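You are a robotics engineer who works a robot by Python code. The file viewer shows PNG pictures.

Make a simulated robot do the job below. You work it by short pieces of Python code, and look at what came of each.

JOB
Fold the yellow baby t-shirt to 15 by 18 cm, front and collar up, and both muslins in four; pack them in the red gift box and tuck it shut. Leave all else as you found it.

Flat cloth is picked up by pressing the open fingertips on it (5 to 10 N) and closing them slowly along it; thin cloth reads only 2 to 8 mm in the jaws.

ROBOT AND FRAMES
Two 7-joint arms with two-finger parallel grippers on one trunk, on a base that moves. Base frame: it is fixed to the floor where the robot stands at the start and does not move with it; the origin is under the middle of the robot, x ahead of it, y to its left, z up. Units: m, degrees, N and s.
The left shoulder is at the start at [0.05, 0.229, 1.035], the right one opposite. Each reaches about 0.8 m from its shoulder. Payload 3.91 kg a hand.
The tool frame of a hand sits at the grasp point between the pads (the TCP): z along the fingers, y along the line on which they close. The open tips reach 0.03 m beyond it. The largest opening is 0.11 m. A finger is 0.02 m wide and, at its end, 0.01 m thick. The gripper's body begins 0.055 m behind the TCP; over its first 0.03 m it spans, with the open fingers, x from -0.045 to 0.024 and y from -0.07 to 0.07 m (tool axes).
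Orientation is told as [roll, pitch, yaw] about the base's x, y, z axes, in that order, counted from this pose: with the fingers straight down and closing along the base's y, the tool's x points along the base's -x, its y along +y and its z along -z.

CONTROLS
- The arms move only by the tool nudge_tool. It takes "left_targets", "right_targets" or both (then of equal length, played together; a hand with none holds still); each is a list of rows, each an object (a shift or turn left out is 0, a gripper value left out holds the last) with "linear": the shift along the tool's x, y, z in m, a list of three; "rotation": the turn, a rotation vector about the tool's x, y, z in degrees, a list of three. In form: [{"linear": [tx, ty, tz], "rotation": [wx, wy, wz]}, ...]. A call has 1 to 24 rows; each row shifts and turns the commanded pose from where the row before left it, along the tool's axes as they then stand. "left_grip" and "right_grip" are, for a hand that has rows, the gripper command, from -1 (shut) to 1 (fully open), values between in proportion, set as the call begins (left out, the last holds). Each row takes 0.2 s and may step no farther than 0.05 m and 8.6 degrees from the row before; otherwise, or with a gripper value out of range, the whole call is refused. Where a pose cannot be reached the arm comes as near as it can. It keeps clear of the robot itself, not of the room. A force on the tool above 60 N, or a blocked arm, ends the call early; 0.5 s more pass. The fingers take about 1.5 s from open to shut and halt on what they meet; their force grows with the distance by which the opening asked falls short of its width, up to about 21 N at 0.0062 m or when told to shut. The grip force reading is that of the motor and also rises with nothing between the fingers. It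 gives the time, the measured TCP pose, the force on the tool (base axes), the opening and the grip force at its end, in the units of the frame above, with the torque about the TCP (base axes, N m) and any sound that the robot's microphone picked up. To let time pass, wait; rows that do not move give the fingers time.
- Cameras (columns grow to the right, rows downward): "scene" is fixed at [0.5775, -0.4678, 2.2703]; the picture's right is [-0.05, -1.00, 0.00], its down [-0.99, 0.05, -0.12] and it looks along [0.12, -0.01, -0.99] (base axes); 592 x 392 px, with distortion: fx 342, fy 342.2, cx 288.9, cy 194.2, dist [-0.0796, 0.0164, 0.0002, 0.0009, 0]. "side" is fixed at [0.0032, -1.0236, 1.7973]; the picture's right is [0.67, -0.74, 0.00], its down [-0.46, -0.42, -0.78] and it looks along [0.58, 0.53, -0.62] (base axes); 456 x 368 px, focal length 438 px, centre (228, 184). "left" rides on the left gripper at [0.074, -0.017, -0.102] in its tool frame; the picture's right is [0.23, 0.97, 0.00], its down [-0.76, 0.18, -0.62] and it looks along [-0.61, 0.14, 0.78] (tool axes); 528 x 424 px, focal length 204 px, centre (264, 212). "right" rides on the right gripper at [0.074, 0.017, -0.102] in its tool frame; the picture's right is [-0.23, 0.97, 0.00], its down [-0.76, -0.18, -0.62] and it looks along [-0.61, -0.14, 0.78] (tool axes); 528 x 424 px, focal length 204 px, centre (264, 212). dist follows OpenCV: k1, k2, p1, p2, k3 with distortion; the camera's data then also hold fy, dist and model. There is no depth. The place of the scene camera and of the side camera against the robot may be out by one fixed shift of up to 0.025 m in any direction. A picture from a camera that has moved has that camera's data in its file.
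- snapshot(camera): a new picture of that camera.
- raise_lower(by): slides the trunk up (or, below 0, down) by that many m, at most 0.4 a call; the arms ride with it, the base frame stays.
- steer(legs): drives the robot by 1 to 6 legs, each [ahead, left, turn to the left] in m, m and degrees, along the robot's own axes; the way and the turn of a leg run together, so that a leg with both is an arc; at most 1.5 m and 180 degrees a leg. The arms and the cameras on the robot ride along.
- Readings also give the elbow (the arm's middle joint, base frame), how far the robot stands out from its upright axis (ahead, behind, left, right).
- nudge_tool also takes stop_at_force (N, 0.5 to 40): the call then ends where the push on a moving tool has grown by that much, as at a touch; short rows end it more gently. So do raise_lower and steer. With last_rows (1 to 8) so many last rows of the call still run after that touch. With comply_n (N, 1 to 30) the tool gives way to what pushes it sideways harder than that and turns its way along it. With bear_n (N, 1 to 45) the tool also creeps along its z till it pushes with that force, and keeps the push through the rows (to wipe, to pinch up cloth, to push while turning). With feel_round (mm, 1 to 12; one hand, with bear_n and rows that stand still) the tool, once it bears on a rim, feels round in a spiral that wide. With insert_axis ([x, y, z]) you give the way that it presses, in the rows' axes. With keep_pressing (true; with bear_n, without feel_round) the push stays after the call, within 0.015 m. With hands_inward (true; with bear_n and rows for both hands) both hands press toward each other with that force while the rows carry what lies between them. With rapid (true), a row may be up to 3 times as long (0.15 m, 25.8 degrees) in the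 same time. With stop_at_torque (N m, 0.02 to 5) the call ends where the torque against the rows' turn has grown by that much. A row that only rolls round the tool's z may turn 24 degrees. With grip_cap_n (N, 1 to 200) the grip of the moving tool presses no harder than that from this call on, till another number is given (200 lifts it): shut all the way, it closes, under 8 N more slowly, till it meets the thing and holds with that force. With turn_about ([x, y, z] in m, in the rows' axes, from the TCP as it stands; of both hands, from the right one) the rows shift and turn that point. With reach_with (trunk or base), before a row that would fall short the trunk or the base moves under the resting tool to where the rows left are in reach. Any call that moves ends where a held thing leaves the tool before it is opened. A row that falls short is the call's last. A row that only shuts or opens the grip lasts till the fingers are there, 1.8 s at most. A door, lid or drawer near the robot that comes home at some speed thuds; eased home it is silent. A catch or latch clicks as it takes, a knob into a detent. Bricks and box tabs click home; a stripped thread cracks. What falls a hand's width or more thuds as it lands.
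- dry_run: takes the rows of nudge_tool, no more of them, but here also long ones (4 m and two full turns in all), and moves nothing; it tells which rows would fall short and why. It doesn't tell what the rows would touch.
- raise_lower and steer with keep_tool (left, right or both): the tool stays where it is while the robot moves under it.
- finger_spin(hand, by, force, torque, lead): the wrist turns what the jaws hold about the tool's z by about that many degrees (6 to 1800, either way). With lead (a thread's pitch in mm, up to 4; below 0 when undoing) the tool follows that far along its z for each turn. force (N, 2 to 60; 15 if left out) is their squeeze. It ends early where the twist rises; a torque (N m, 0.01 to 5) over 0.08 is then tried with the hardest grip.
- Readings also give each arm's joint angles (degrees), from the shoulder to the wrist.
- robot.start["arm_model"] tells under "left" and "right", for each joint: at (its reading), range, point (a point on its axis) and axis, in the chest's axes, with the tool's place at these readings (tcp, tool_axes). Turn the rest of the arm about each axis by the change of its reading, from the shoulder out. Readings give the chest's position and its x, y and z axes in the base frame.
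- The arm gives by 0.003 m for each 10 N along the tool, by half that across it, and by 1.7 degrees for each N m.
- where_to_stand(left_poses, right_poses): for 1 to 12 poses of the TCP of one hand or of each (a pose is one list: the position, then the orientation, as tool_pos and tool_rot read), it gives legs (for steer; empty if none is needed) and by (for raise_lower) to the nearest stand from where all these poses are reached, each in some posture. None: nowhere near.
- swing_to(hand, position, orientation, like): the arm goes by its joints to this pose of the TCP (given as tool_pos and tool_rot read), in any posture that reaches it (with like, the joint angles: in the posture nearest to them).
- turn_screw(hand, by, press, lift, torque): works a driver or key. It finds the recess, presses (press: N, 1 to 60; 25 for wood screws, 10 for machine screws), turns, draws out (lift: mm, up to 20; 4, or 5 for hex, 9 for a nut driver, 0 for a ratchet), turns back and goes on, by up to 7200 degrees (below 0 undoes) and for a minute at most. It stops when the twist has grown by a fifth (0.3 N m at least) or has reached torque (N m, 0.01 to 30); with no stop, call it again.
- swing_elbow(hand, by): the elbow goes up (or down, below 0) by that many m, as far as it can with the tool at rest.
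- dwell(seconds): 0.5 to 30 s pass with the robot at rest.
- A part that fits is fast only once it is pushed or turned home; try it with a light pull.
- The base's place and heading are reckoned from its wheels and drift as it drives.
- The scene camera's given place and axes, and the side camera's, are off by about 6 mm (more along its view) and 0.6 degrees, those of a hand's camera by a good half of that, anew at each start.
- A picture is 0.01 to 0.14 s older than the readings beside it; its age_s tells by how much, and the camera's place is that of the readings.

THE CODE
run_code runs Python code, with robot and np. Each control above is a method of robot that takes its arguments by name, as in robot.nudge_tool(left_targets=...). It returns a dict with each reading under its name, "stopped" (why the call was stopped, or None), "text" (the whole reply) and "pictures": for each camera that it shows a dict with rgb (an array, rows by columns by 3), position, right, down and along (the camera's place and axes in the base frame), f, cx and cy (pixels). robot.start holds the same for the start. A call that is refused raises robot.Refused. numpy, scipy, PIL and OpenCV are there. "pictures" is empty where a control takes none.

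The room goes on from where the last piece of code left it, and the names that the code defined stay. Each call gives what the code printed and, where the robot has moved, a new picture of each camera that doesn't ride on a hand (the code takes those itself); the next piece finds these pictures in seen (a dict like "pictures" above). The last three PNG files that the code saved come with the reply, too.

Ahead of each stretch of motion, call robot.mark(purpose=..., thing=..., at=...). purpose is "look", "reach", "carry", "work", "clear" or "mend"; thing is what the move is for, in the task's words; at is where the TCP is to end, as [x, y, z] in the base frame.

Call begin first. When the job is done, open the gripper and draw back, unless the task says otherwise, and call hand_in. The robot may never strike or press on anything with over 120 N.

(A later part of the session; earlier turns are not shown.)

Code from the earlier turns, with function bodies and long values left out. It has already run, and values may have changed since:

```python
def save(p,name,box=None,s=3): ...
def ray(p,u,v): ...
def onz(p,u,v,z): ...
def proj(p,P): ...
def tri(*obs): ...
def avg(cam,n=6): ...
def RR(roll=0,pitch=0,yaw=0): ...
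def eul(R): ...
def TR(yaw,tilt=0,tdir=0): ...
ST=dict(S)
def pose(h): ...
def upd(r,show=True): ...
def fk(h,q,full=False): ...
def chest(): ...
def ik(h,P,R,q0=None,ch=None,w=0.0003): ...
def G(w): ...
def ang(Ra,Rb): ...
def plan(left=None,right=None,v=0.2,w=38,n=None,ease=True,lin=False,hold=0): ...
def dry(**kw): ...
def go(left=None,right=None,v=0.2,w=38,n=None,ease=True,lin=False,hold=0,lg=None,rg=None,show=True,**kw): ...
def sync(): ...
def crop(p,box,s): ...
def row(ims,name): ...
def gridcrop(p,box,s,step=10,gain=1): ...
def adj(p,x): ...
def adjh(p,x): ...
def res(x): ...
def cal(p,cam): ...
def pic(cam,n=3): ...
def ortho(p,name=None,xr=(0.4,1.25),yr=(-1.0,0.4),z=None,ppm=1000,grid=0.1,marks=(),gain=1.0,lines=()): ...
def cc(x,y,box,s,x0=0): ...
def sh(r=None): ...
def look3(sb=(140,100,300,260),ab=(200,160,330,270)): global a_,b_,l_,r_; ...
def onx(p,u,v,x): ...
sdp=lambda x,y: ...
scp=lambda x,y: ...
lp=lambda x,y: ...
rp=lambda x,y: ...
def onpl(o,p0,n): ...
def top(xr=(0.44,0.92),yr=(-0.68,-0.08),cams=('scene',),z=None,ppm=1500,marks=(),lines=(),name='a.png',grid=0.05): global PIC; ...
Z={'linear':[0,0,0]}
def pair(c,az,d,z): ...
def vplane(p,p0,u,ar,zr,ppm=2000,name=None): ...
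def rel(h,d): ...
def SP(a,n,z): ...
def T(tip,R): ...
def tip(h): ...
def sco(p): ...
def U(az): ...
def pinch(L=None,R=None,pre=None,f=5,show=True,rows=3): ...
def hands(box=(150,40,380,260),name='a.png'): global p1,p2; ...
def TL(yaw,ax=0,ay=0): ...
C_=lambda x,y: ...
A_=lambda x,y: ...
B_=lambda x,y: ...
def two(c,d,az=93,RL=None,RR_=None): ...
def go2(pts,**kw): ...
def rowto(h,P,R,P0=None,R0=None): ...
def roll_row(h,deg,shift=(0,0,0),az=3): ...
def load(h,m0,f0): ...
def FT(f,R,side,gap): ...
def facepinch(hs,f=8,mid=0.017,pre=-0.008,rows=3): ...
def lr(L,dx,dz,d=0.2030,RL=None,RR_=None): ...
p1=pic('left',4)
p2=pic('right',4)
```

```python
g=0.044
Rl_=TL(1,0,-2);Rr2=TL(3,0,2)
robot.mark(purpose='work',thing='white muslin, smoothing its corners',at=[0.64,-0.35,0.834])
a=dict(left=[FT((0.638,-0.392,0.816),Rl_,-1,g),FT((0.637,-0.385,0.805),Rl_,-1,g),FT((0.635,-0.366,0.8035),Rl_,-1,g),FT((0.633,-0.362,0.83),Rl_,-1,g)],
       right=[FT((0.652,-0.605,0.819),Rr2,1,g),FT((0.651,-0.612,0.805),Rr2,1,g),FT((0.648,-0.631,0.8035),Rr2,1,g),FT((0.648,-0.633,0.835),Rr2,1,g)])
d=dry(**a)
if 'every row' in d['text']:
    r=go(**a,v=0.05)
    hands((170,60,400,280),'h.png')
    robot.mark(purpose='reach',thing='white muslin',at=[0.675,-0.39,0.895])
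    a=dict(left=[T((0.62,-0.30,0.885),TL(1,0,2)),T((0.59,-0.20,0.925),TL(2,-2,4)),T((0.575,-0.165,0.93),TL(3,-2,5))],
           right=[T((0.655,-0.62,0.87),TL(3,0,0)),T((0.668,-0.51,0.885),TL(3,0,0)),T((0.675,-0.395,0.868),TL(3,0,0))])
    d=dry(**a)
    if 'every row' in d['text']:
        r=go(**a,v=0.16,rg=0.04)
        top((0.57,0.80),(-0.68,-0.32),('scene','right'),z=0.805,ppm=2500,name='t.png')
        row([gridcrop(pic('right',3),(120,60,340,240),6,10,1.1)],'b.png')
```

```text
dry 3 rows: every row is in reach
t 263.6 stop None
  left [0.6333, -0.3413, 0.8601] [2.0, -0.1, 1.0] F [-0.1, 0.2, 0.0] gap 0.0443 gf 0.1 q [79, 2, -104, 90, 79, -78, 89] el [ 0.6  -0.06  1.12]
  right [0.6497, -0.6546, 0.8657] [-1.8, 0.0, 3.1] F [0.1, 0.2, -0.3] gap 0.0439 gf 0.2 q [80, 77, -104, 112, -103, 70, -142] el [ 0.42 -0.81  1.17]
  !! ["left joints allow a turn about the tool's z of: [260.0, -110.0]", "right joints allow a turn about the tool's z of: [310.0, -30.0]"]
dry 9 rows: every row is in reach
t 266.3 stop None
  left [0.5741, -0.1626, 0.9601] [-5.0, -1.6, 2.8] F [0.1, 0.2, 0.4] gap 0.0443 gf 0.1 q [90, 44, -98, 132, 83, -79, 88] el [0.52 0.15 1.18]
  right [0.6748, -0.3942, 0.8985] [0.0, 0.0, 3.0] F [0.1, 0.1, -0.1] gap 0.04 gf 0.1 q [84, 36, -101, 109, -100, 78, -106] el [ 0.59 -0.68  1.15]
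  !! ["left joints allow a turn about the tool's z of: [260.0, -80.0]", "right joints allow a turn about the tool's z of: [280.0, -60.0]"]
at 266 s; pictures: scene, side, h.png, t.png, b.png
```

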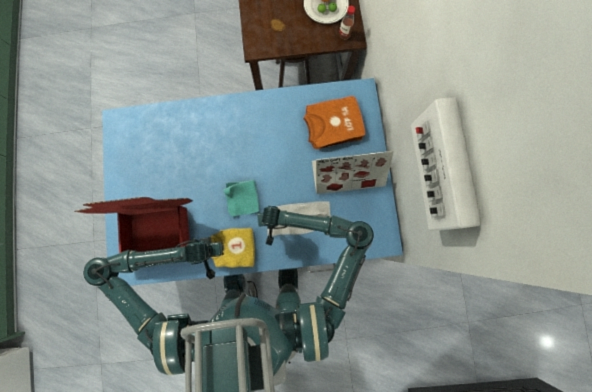

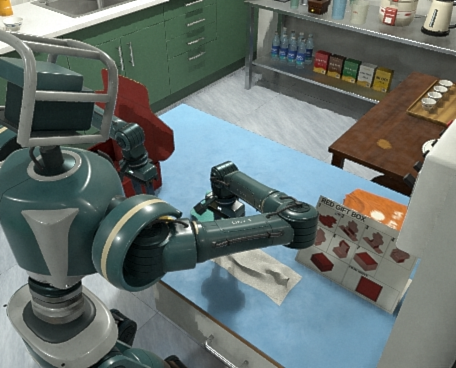

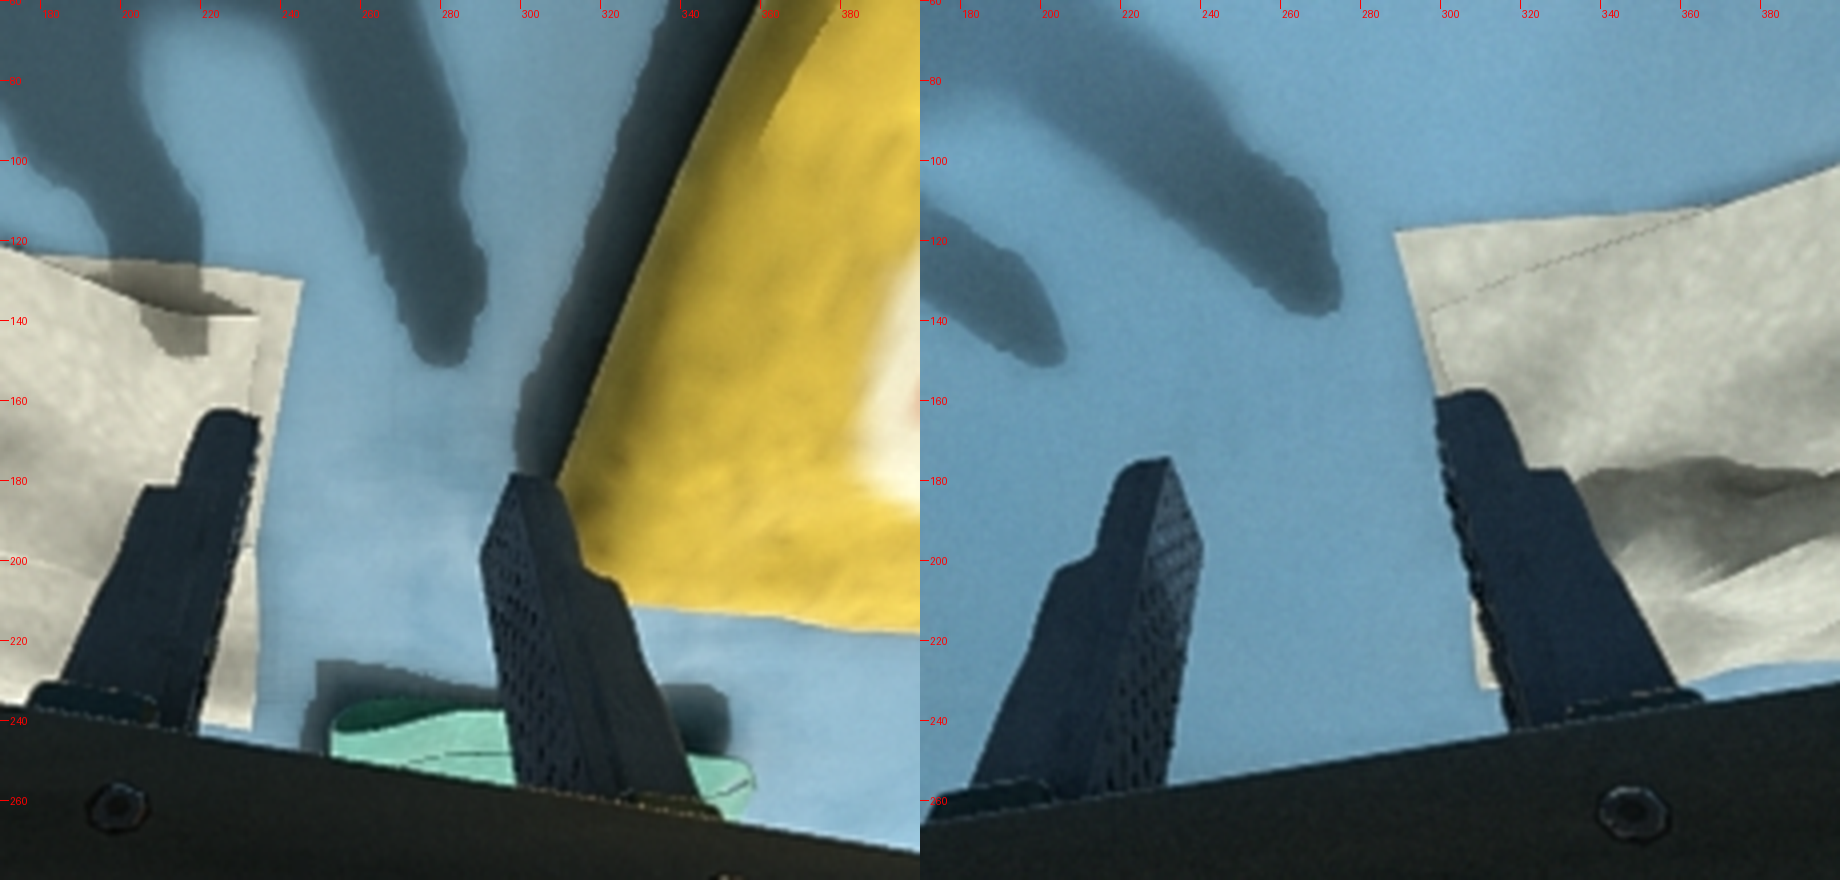

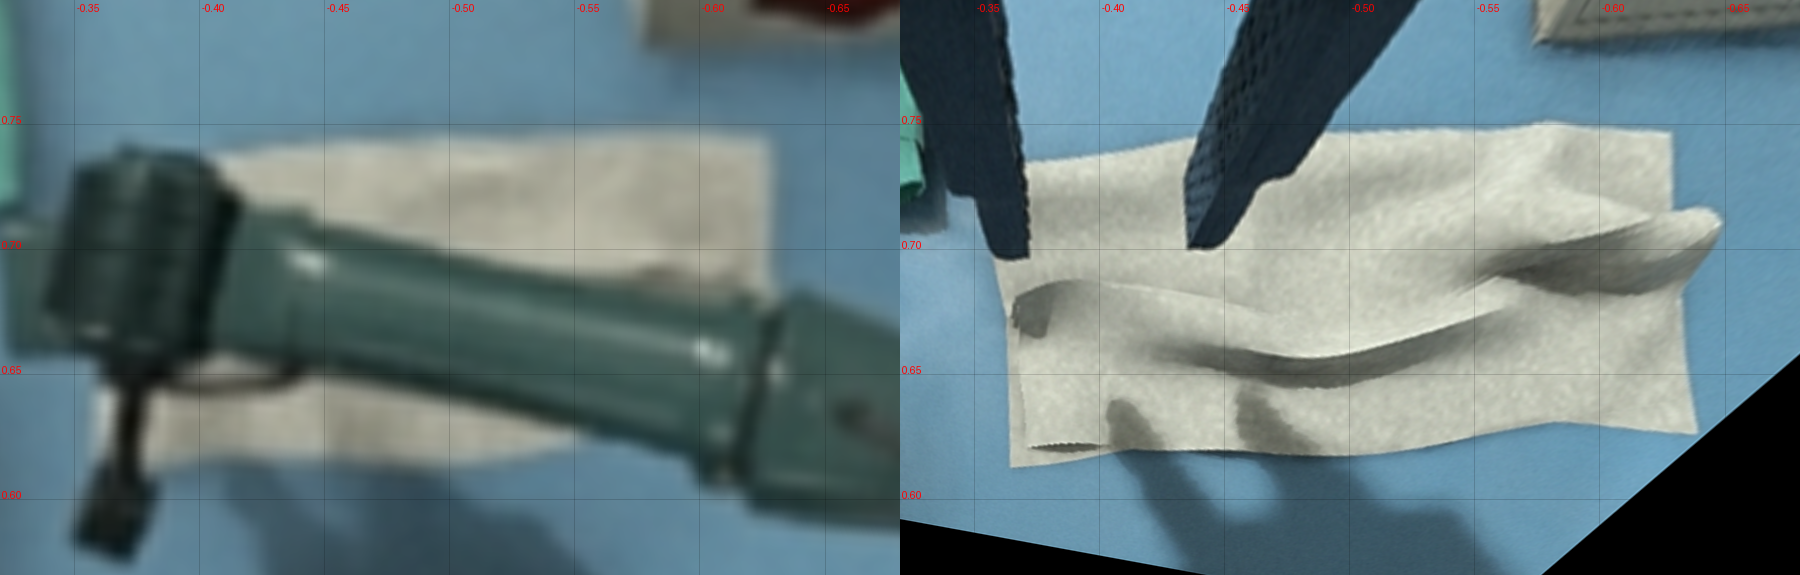

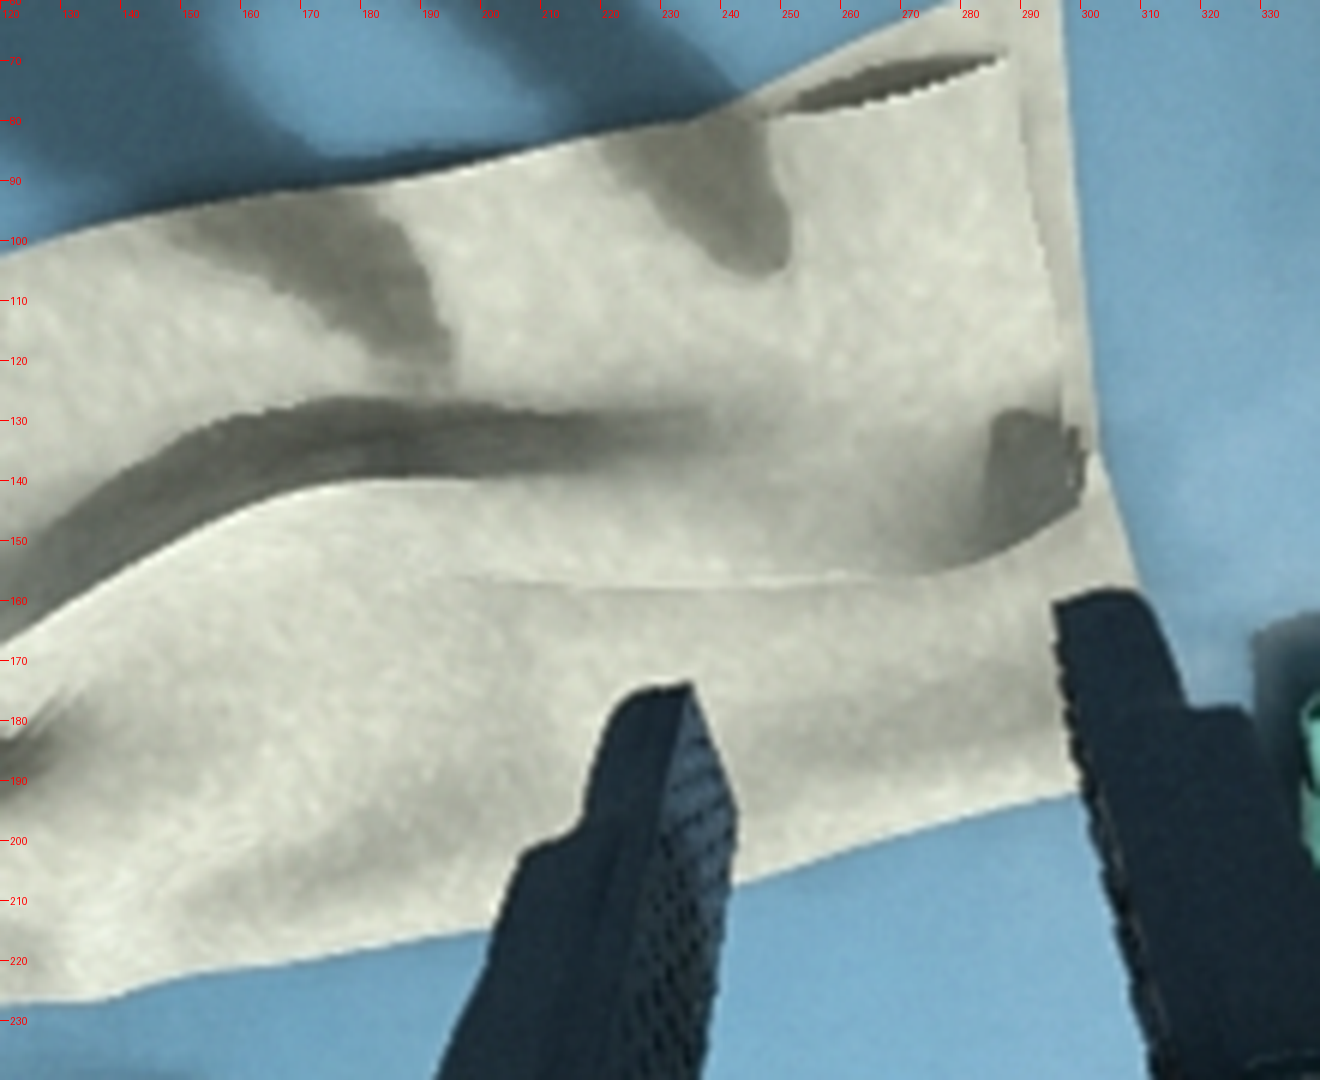

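```python
robot.mark(purpose='work',thing='white muslin, smoothing the top layer',at=[0.662,-0.475,0.832])
Rs=TL(-87,0,0)
a=dict(right=[T((0.668,-0.44,0.86),TL(-45,0,0)),T((0.661,-0.472,0.838),TL(-82,0,0)),T((0.661,-0.475,0.806),Rs)])
d=dry(**a)
if 'every row' in d['text']:
    go(**a,v=0.10,w=42,rg=0.046,show=False)
    m0=np.array(ST['right_moment']);f0=np.array(ST['right_ft_force'])
    r=upd(robot.nudge_tool(right_targets=[rel('right',[0,0,-0.005])]+[Z]*2,bear_n=7));sync()
    print(load('right',m0,f0),tip('right'))
    row([gridcrop(pic('right',3),(130,20,420,280),4,20,1.1)],'b.png')
```

```text
dry 13 rows: every row is in reach
t 270.1 stop None
  left [0.5739, -0.1624, 0.9598] [-5.0, -1.6, 2.9] F [0.1, 0.3, 0.5] gap 0.0443 gf 0.1 q [90, 44, -98, 132, 83, -79, 88] el [0.52 0.15 1.18]
  right [0.6611, -0.475, 0.8307] [-0.4, 0.0, -86.8] F [-0.6, -0.9, 9.5] gap 0.0461 gf 0.7 q [72, 49, -100, 110, -109, 73, -25] el [ 0.54 -0.73  1.12]
  !! ["right joints allow a turn about the tool's z of: [200.0, -150.0]"]
(array([-0.0221, -0.0047]), array([-0.8, -0.8,  9.7])) [ 0.66089089 -0.47501169  0.80070073]
at 270 s; pictures: scene, side, b.png
```

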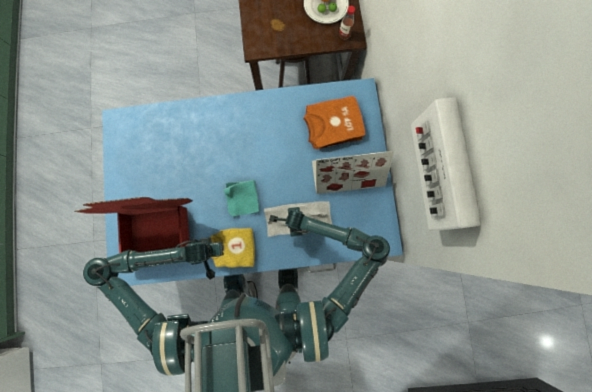

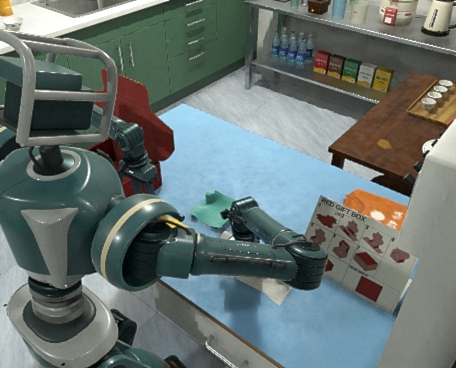

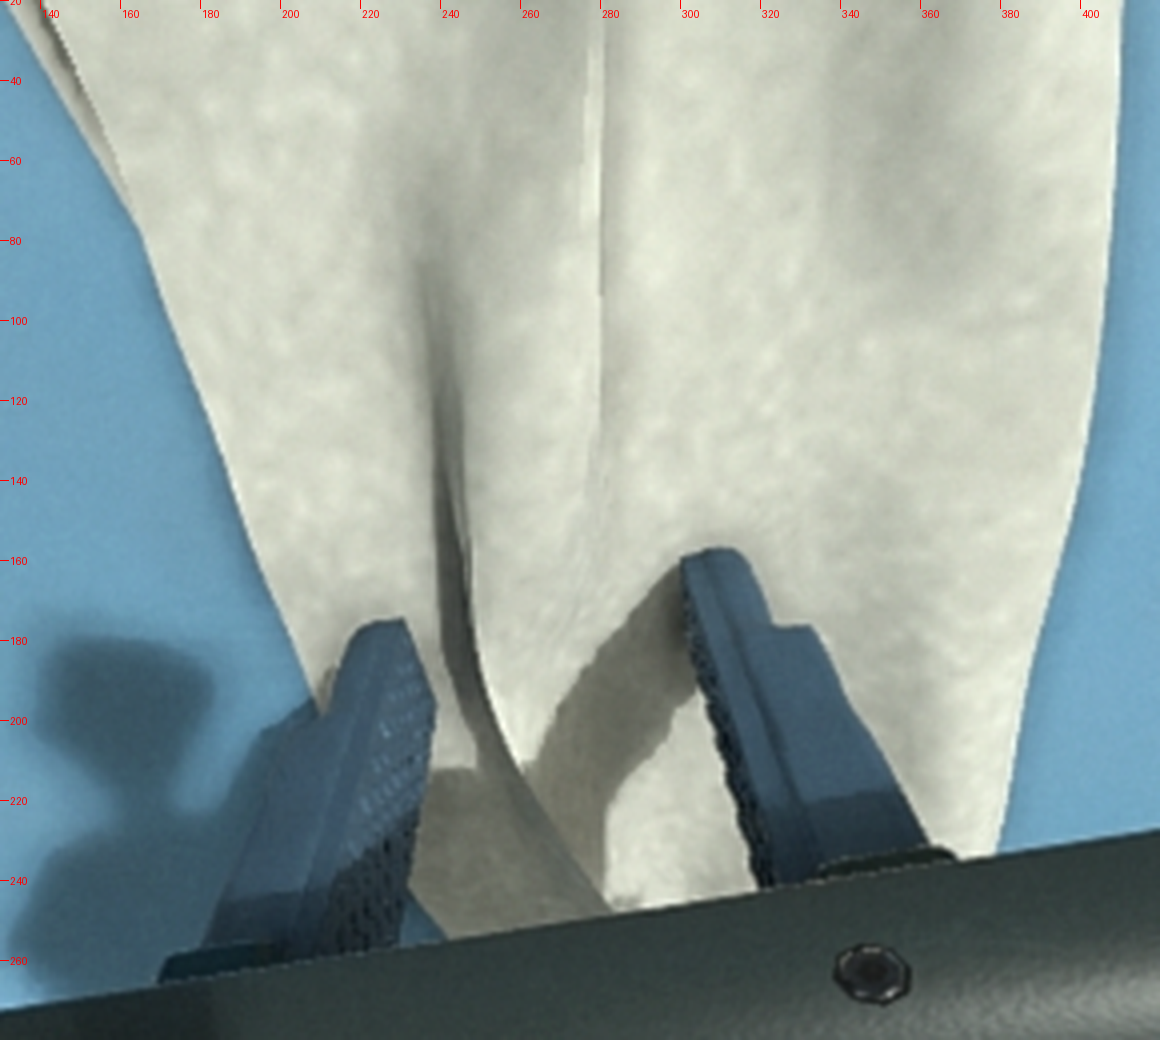

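```python
upd(robot.nudge_tool(right_targets=[roll_row('right',0.5,(0,0,-0.002),az=93),Z],bear_n=7),False);sync();print(load('right',m0,f0))
r=upd(robot.nudge_tool(right_targets=[rel('right',U(3)*0.009),rel('right',U(3)*0.004),Z,Z],right_grip=G(0.072),bear_n=7));sync()
print(load('right',m0,f0),tip('right'))
row([gridcrop(pic('right',3),(130,20,420,280),4,20,1.1)],'b.png')
```

```text
(array([-0.0165, -0.0081]), array([ 0.7, -0.7,  7.2]))
t 271.9 stop None
  left [0.5739, -0.1625, 0.9602] [-5.0, -1.6, 2.9] F [0.0, 0.3, 0.6] gap 0.0443 gf 0.1 q [90, 44, -98, 132, 83, -79, 88] el [0.52 0.15 1.18]
  right [0.6732, -0.474, 0.8306] [-0.7, -0.1, -87.2] F [-1.7, -0.3, 7.0] gap 0.0716 gf 0.0 q [72, 48, -99, 108, -108, 73, -27] el [ 0.54 -0.73  1.12]
  !! ["right joints allow a turn about the tool's z of: [200.0, -150.0]"]
(array([-0.0028, -0.0019]), array([-1.9, -0.2,  7.2])) [ 0.67283649 -0.4740702   0.80060228]
at 272 s; pictures: scene, side, b.png
```

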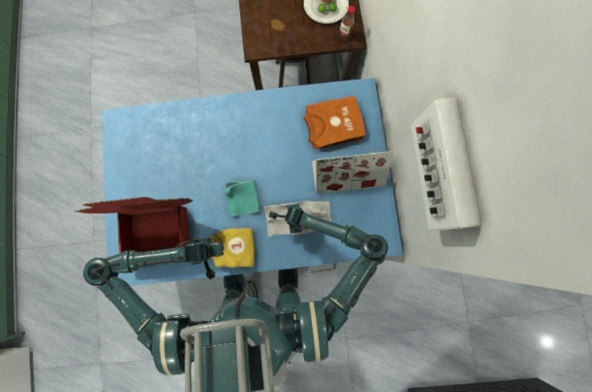

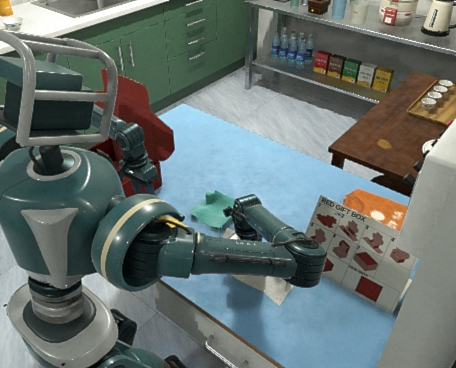

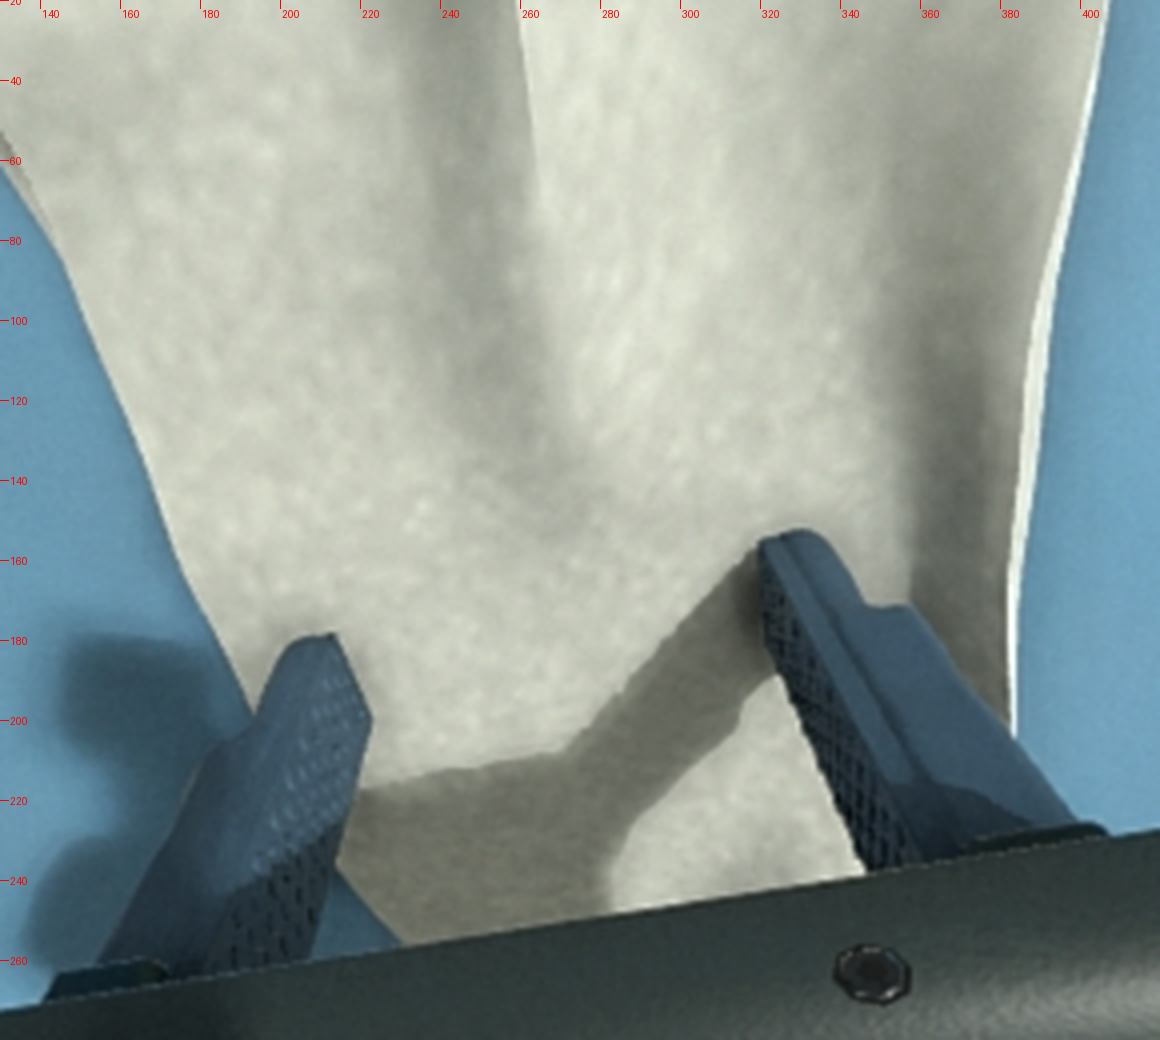

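```python
Rs=TL(-87,0.6,0)
a=dict(right=[T((0.673,-0.478,0.825),Rs),T((0.678,-0.53,0.848),Rs),T((0.684,-0.588,0.845),Rs)])
r=go(**a,v=0.11,rg=0.052)
top((0.57,0.80),(-0.68,-0.32),('scene','right'),z=0.805,ppm=2500,name='t.png')
row([gridcrop(pic('right',3),(130,20,420,280),4,20,1.1)],'b.png')
```

```text
t 273.9 stop None
  left [0.5743, -0.1626, 0.9601] [-5.0, -1.6, 2.9] F [-0.1, 0.2, 0.4] gap 0.0443 gf 0.2 q [90, 44, -98, 132, 83, -79, 88] el [0.52 0.15 1.18]
  right [0.6846, -0.589, 0.8724] [-0.4, 0.1, -86.7] F [0.0, 0.0, -0.2] gap 0.0515 gf 0.0 q [76, 66, -96, 108, -102, 74, -46] el [ 0.48 -0.79  1.15]
  !! ["right joints allow a turn about the tool's z of: [220.0, -120.0]"]
at 274 s; pictures: scene, side, t.png, b.png
```

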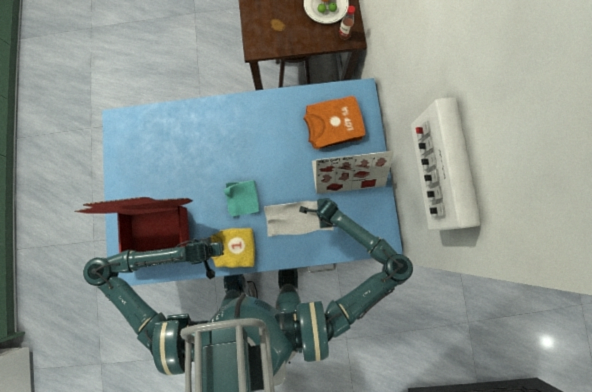

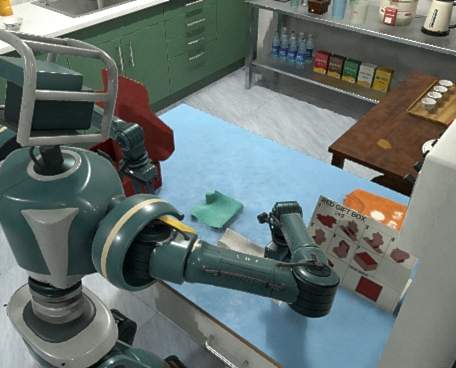

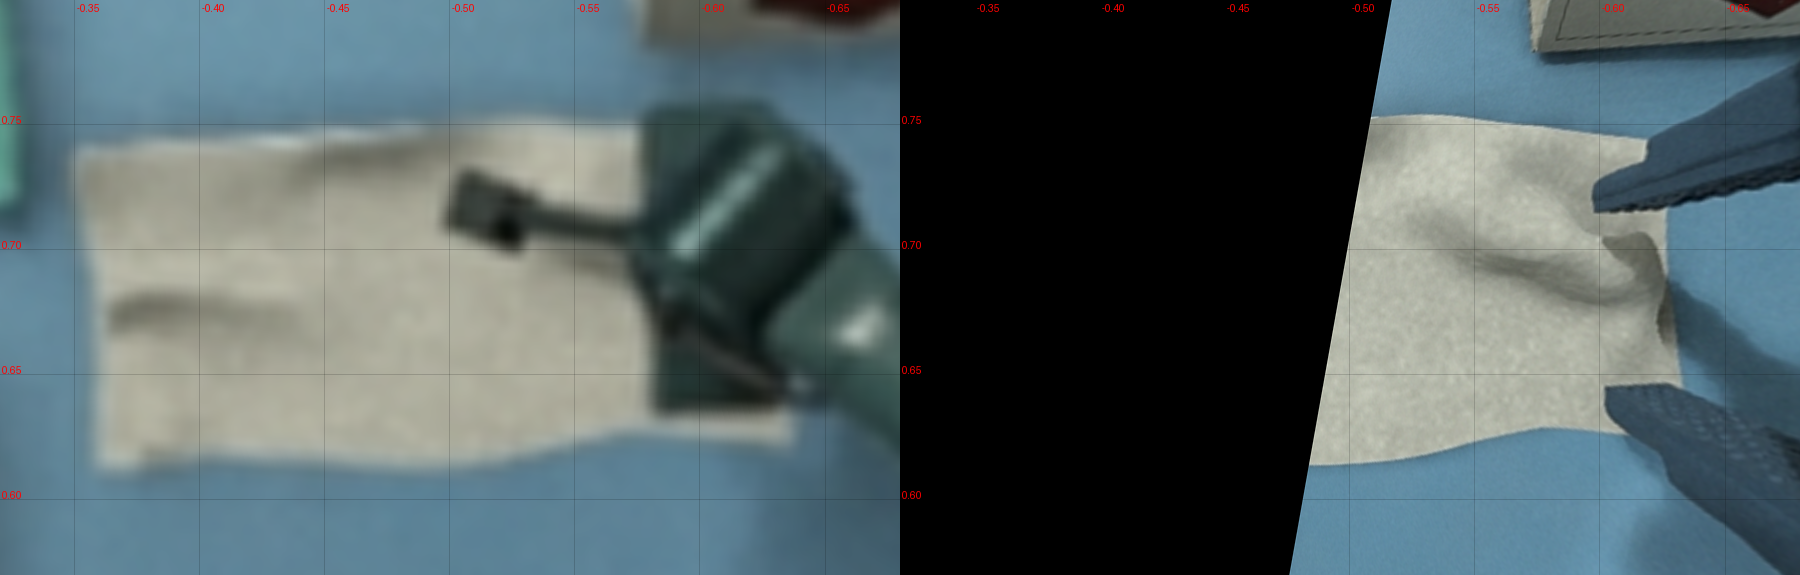

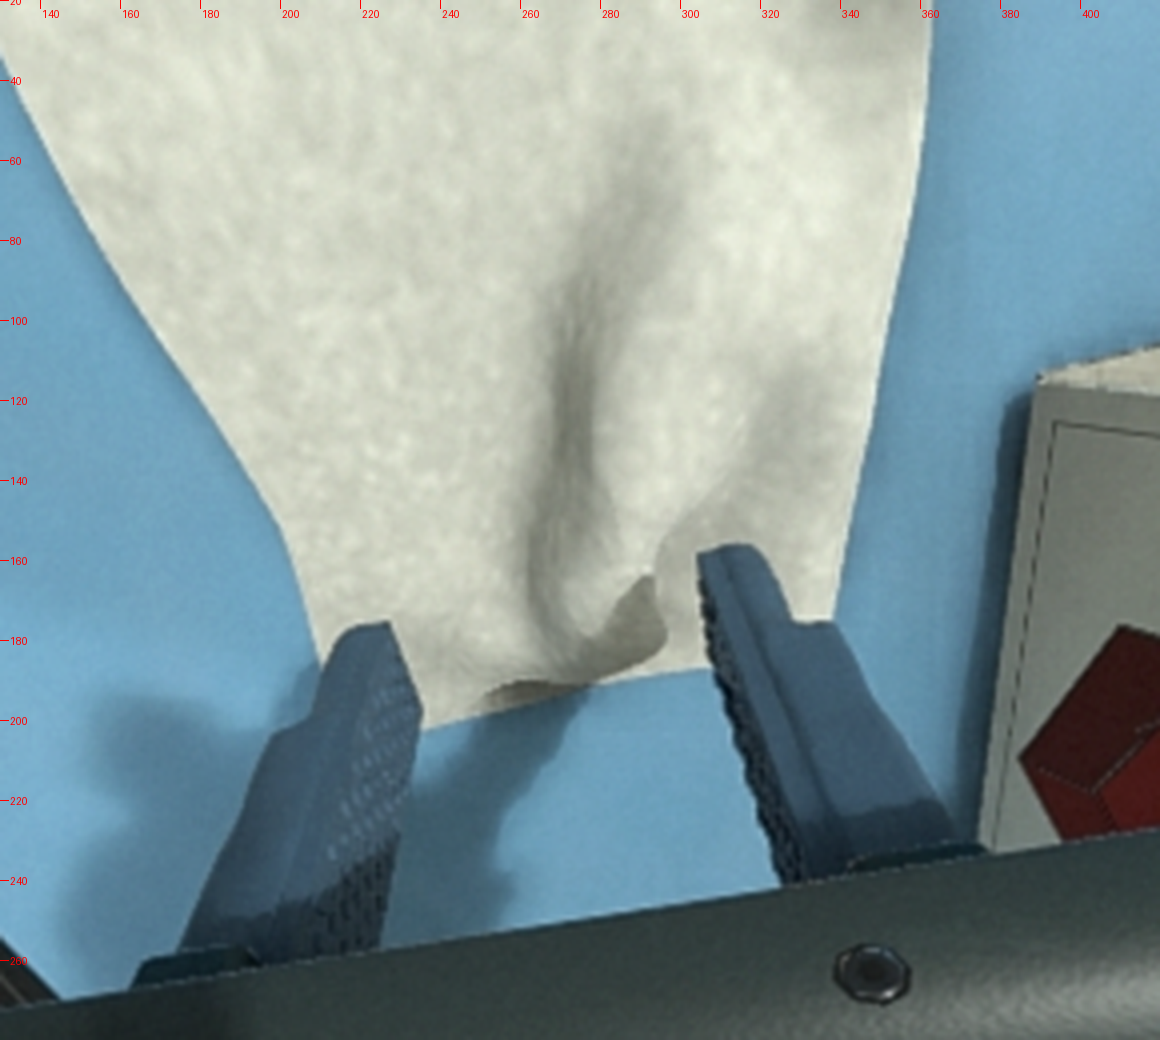

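```python
go(right=[T((0.686,-0.597,0.806),Rs)],v=0.08,show=False)
m0=np.array(ST['right_moment']);f0=np.array(ST['right_ft_force'])
upd(robot.nudge_tool(right_targets=[rel('right',[0,0,-0.005])]+[Z]*2,bear_n=7),False);sync();l_=load('right',m0,f0);print(l_)
tl=float(np.clip(-(l_[0][0]+0.008)*30,-0.7,0.7))
r=upd(robot.nudge_tool(right_targets=[roll_row('right',tl,U(3)*0.006,az=93),rel('right',U(3)*0.003),Z,Z],right_grip=G(0.074),bear_n=7));sync()
print(load('right',m0,f0),tip('right'))
row([gridcrop(pic('right',3),(130,20,420,280),4,20,1.1)],'b.png')
```

```text
(array([ 0.0025, -0.0034]), array([-1.5, -0.7, 11.4]))
t 276.8 stop None
  left [0.5739, -0.1624, 0.9602] [-5.0, -1.6, 2.9] F [-0.1, 0.2, 0.3] gap 0.0443 gf 0.1 q [90, 44, -98, 132, 83, -79, 88] el [0.52 0.15 1.18]
  right [0.6959, -0.5954, 0.8309] [-0.5, -0.1, -87.0] F [-1.4, 0.4, 6.2] gap 0.0742 gf 0.0 q [71, 62, -97, 102, -104, 70, -48] el [ 0.49 -0.78  1.13]
  !! ["right joints allow a turn about the tool's z of: [220.0, -120.0]"]
(array([-0.0068, -0.0045]), array([-1.5,  0.3,  6.4])) [ 0.6956413  -0.59546599  0.80090119]
at 277 s; pictures: scene, side, b.png
```

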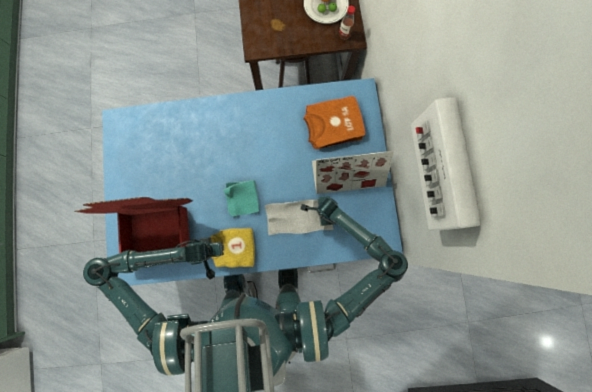

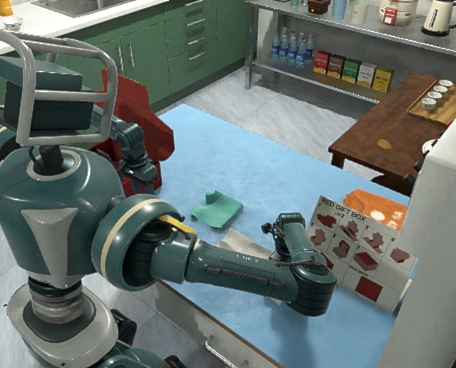

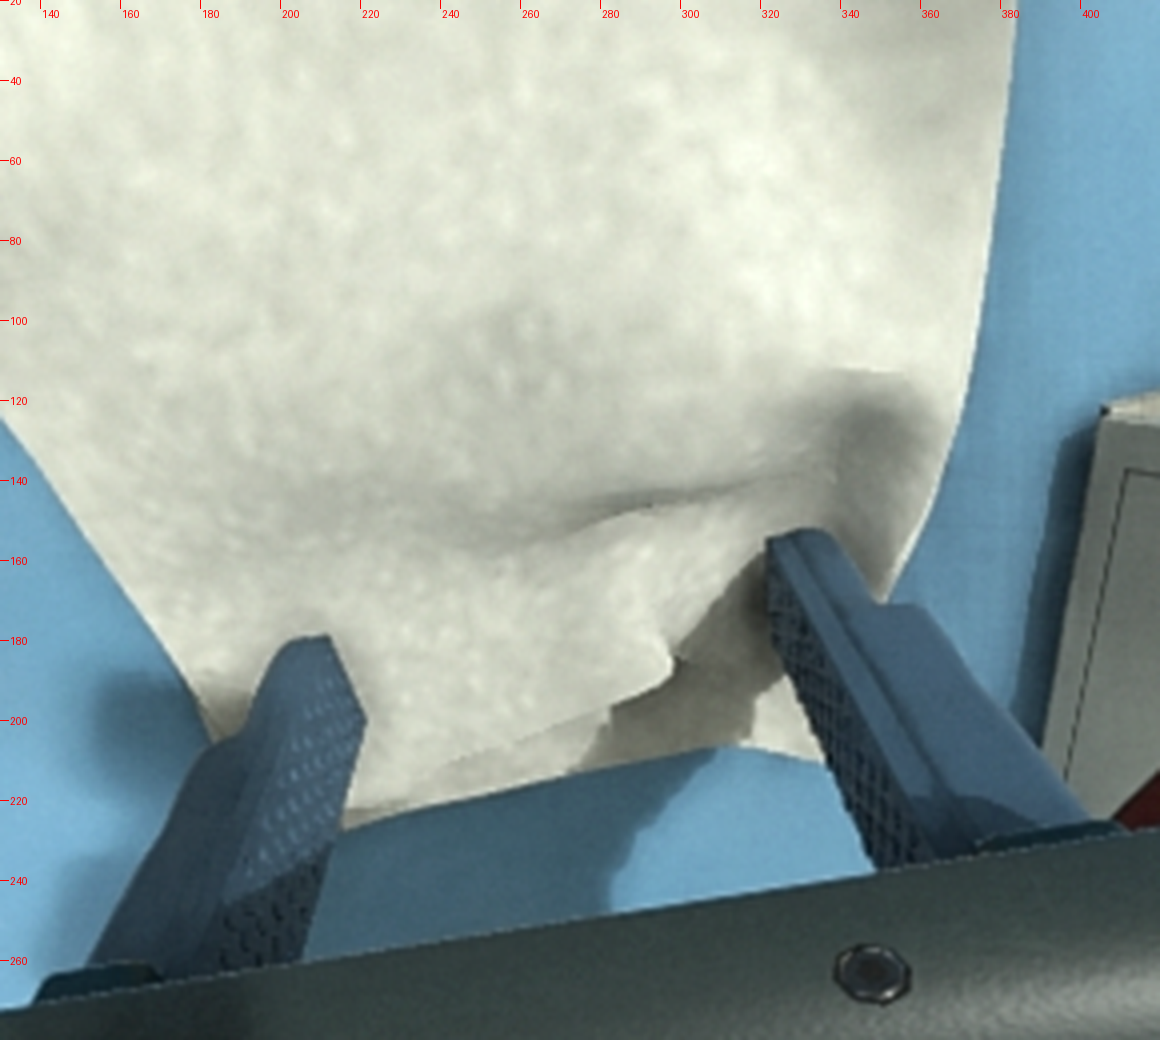

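```python
robot.mark(purpose='reach',thing='white muslin',at=[0.68,-0.615,0.885])
a=dict(right=[T((0.695,-0.596,0.825),TL(-84,0,0)),T((0.685,-0.60,0.852),TL(-50,0,0)),T((0.678,-0.612,0.855),TL(3,0,-2))])
r=go(**a,v=0.10,w=42,rg=0.044)
top((0.57,0.80),(-0.68,-0.32),('scene','right'),z=0.805,ppm=2500,name='t.png')
row([gridcrop(pic('right',3),(200,60,420,240),5,10,1.1)],'b.png')
```

```text
t 279.8 stop None
  left [0.5743, -0.1626, 0.9602] [-5.0, -1.6, 2.9] F [-0.1, 0.4, 0.3] gap 0.0443 gf 0.0 q [90, 44, -98, 132, 83, -79, 88] el [0.52 0.15 1.18]
  right [0.678, -0.6145, 0.8811] [2.3, -0.1, 3.0] F [0.1, 0.0, -0.2] gap 0.0443 gf 0.0 q [77, 71, -96, 109, -98, 73, -141] el [ 0.45 -0.8   1.16]
  !! ["right joints allow a turn about the tool's z of: [310.0, -30.0]"]
  off right [ 0.     -0.0015 -0.0039] 0.3
at 280 s; pictures: scene, side, t.png, b.png
```

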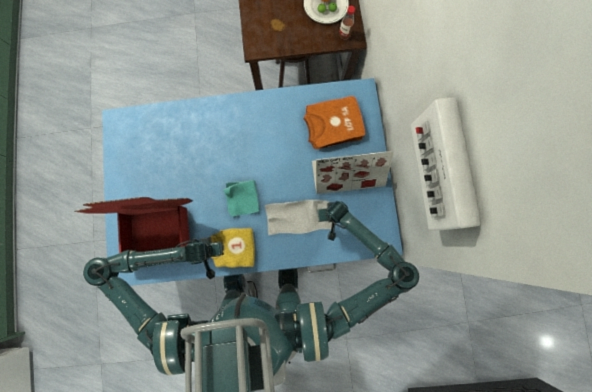

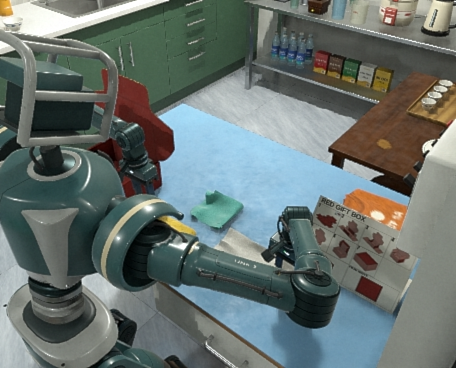

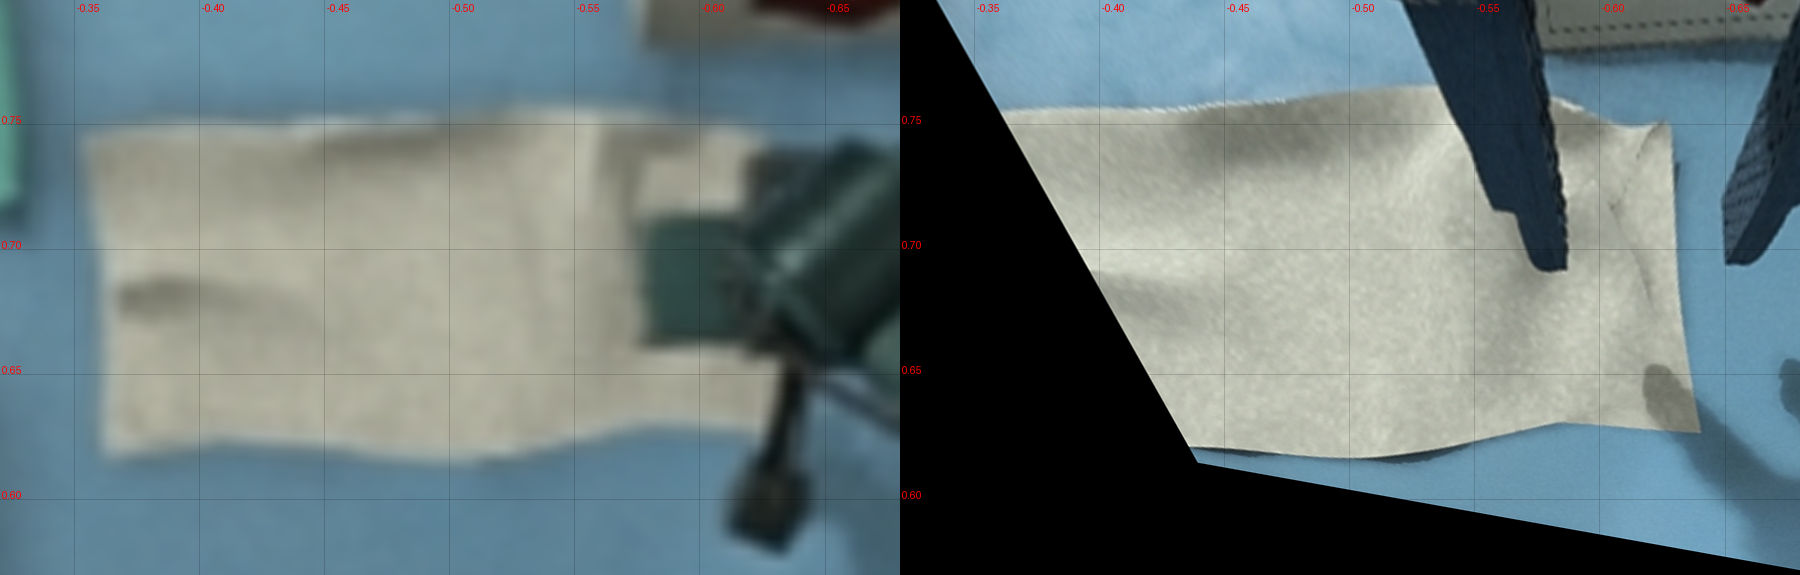

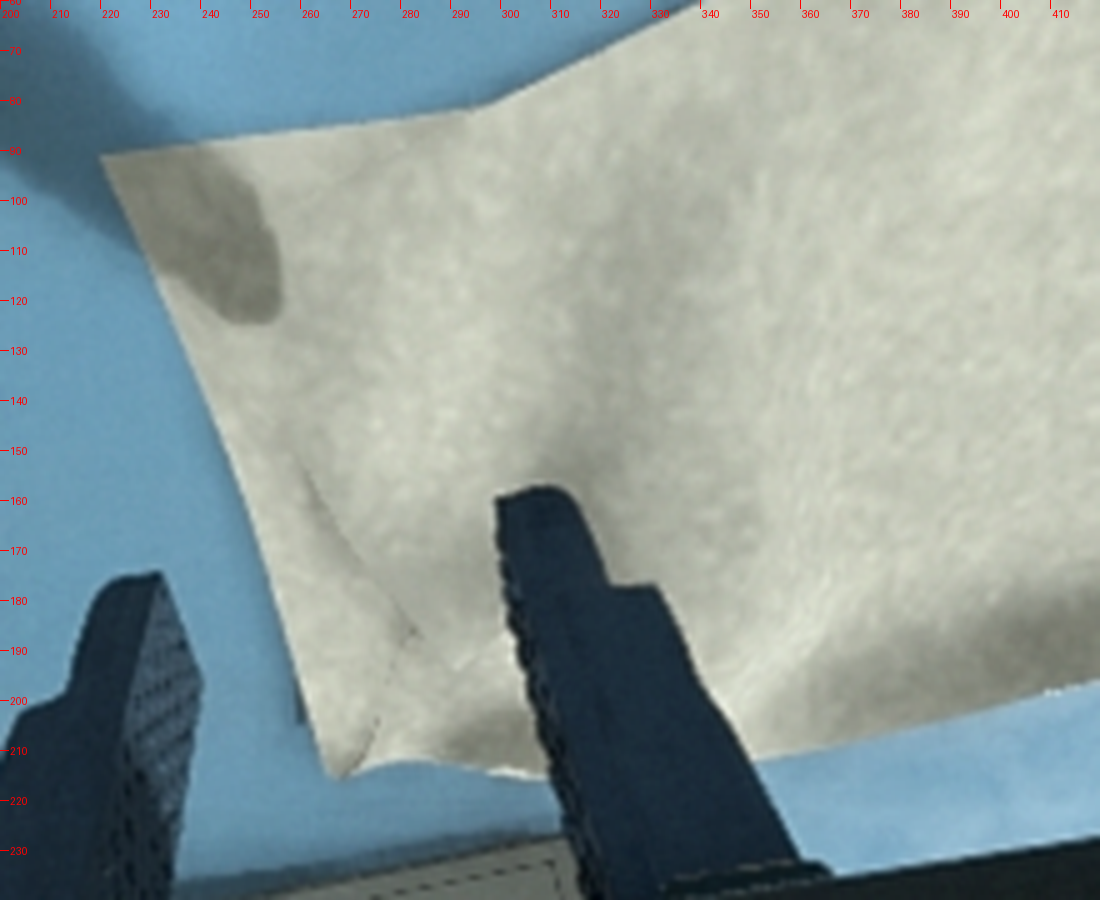

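```python
go(right=[T((0.677,-0.621,0.806),TL(4,0,-1.8))],v=0.08,rg=0.039,show=False)
m0=np.array(ST['right_moment']);f0=np.array(ST['right_ft_force'])
upd(robot.nudge_tool(right_targets=[rel('right',[0,0,-0.005])]+[Z]*2,bear_n=10),False);sync();print(ST['right_tool_rot'],load('right',m0,f0),tip('right'))
r=upd(robot.nudge_tool(right_targets=[roll_row('right',0.5,U(94)*0.008)]+[Z]*2,right_grip=G(0.021),bear_n=10));sync()
print(ST['right_tool_rot'],load('right',m0,f0),tip('right'))
pa=pic('right',2);row([gridcrop(pa,(170,40,400,270),4,20,1.1)],'h.png')
```

```text
[1.8, -0.5, 4.0] (array([-0.0084,  0.0095]), array([-2.4, -1.5, 12. ])) [ 0.6763953  -0.62044172  0.80021594]
t 283.1 stop stopped in row 3 (right hand): the held thing left the tool; the commanded pose is now the measured one
  left [0.5741, -0.1625, 0.9602] [-5.0, -1.6, 2.9] F [-0.1, 0.3, 0.5] gap 0.0443 gf 0.1 q [90, 44, -98, 132, 83, -79, 88] el [0.52 0.15 1.18]
  right [0.6765, -0.6137, 0.8308] [2.3, -0.7, 3.9] F [0.0, -0.2, 0.6] gap 0.0191 gf 0.9 q [71, 68, -98, 105, -103, 66, -141] el [ 0.46 -0.8   1.14]
  !! ["right joints allow a turn about the tool's z of: [310.0, -30.0]", 'stopped in row 3 (right hand): the held thing left the tool; the commanded pose is now the measured one']
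[2.3, -0.7, 3.9] (array([0.0072, 0.0225]), array([-0.2, -0.3,  0.8])) [ 0.67678348 -0.61247393  0.80082641]
at 283 s; pictures: scene, side, h.png
```

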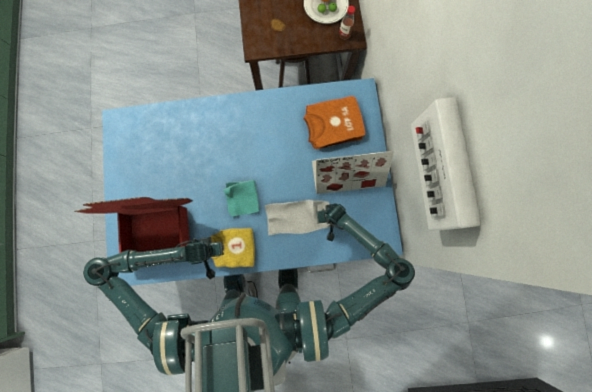

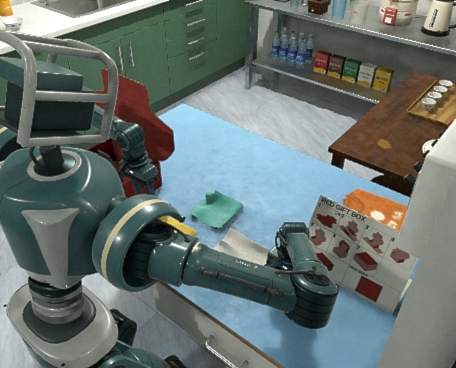

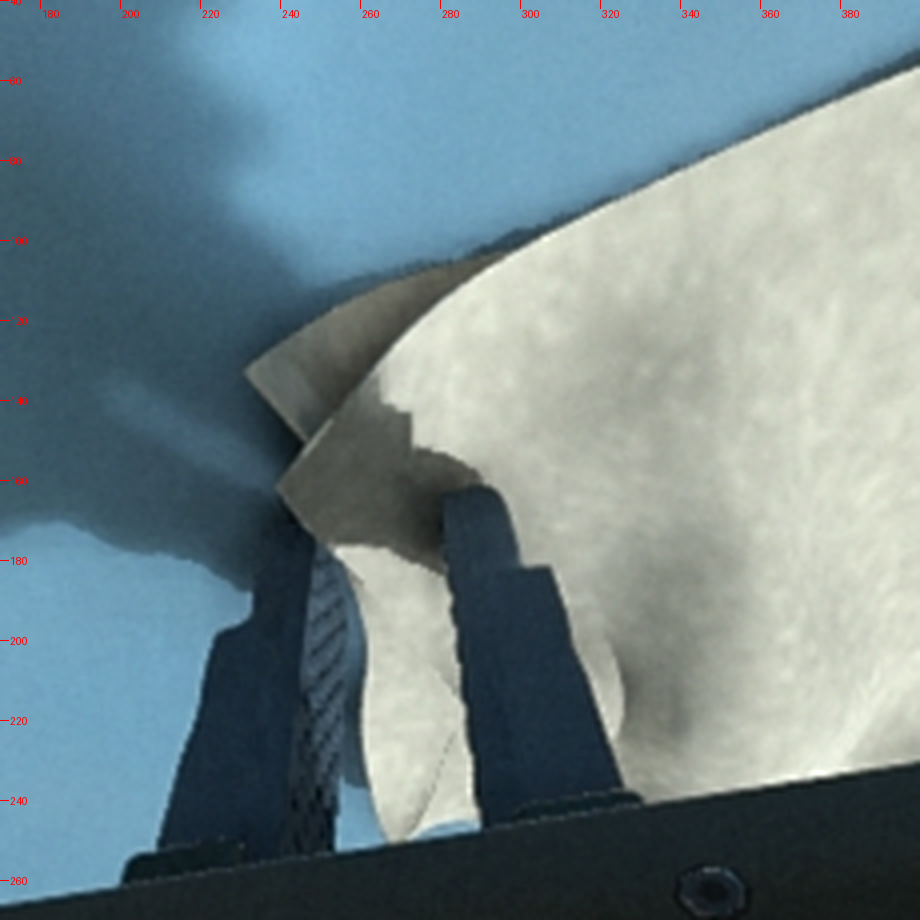

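```python
r=upd(robot.nudge_tool(right_targets=[roll_row('right',1.0,U(94)*0.006+[0,0,-0.0025])]+[Z]*4,right_grip=-1,bear_n=9));sync()
print(ST['right_tool_rot'],load('right',m0,f0),tip('right'))
pa=pic('right',2);row([gridcrop(pa,(170,40,400,270),4,20,1.1),gridcrop(pic('side',3),(215,220,315,320),9,10,1.0)],'h.png')
```

```text
t 284.2 stop None
  left [0.5739, -0.1623, 0.9601] [-5.0, -1.6, 2.9] F [-0.1, 0.3, 0.4] gap 0.0443 gf 0.1 q [90, 44, -98, 132, 83, -79, 88] el [0.52 0.15 1.18]
  right [0.6775, -0.6081, 0.8306] [3.1, -1.0, 4.0] F [0.1, -1.1, 8.6] gap 0.0029 gf 10.3 q [71, 68, -98, 106, -102, 65, -141] el [ 0.46 -0.8   1.14]
  !! ["right joints allow a turn about the tool's z of: [310.0, -30.0]"]
[3.1, -1.0, 4.0] (array([-0.008 ,  0.0024]), array([-0.1, -1.2,  8.8])) [ 0.67790836 -0.60644512  0.80064846]
at 284 s; pictures: scene, side, h.png
```

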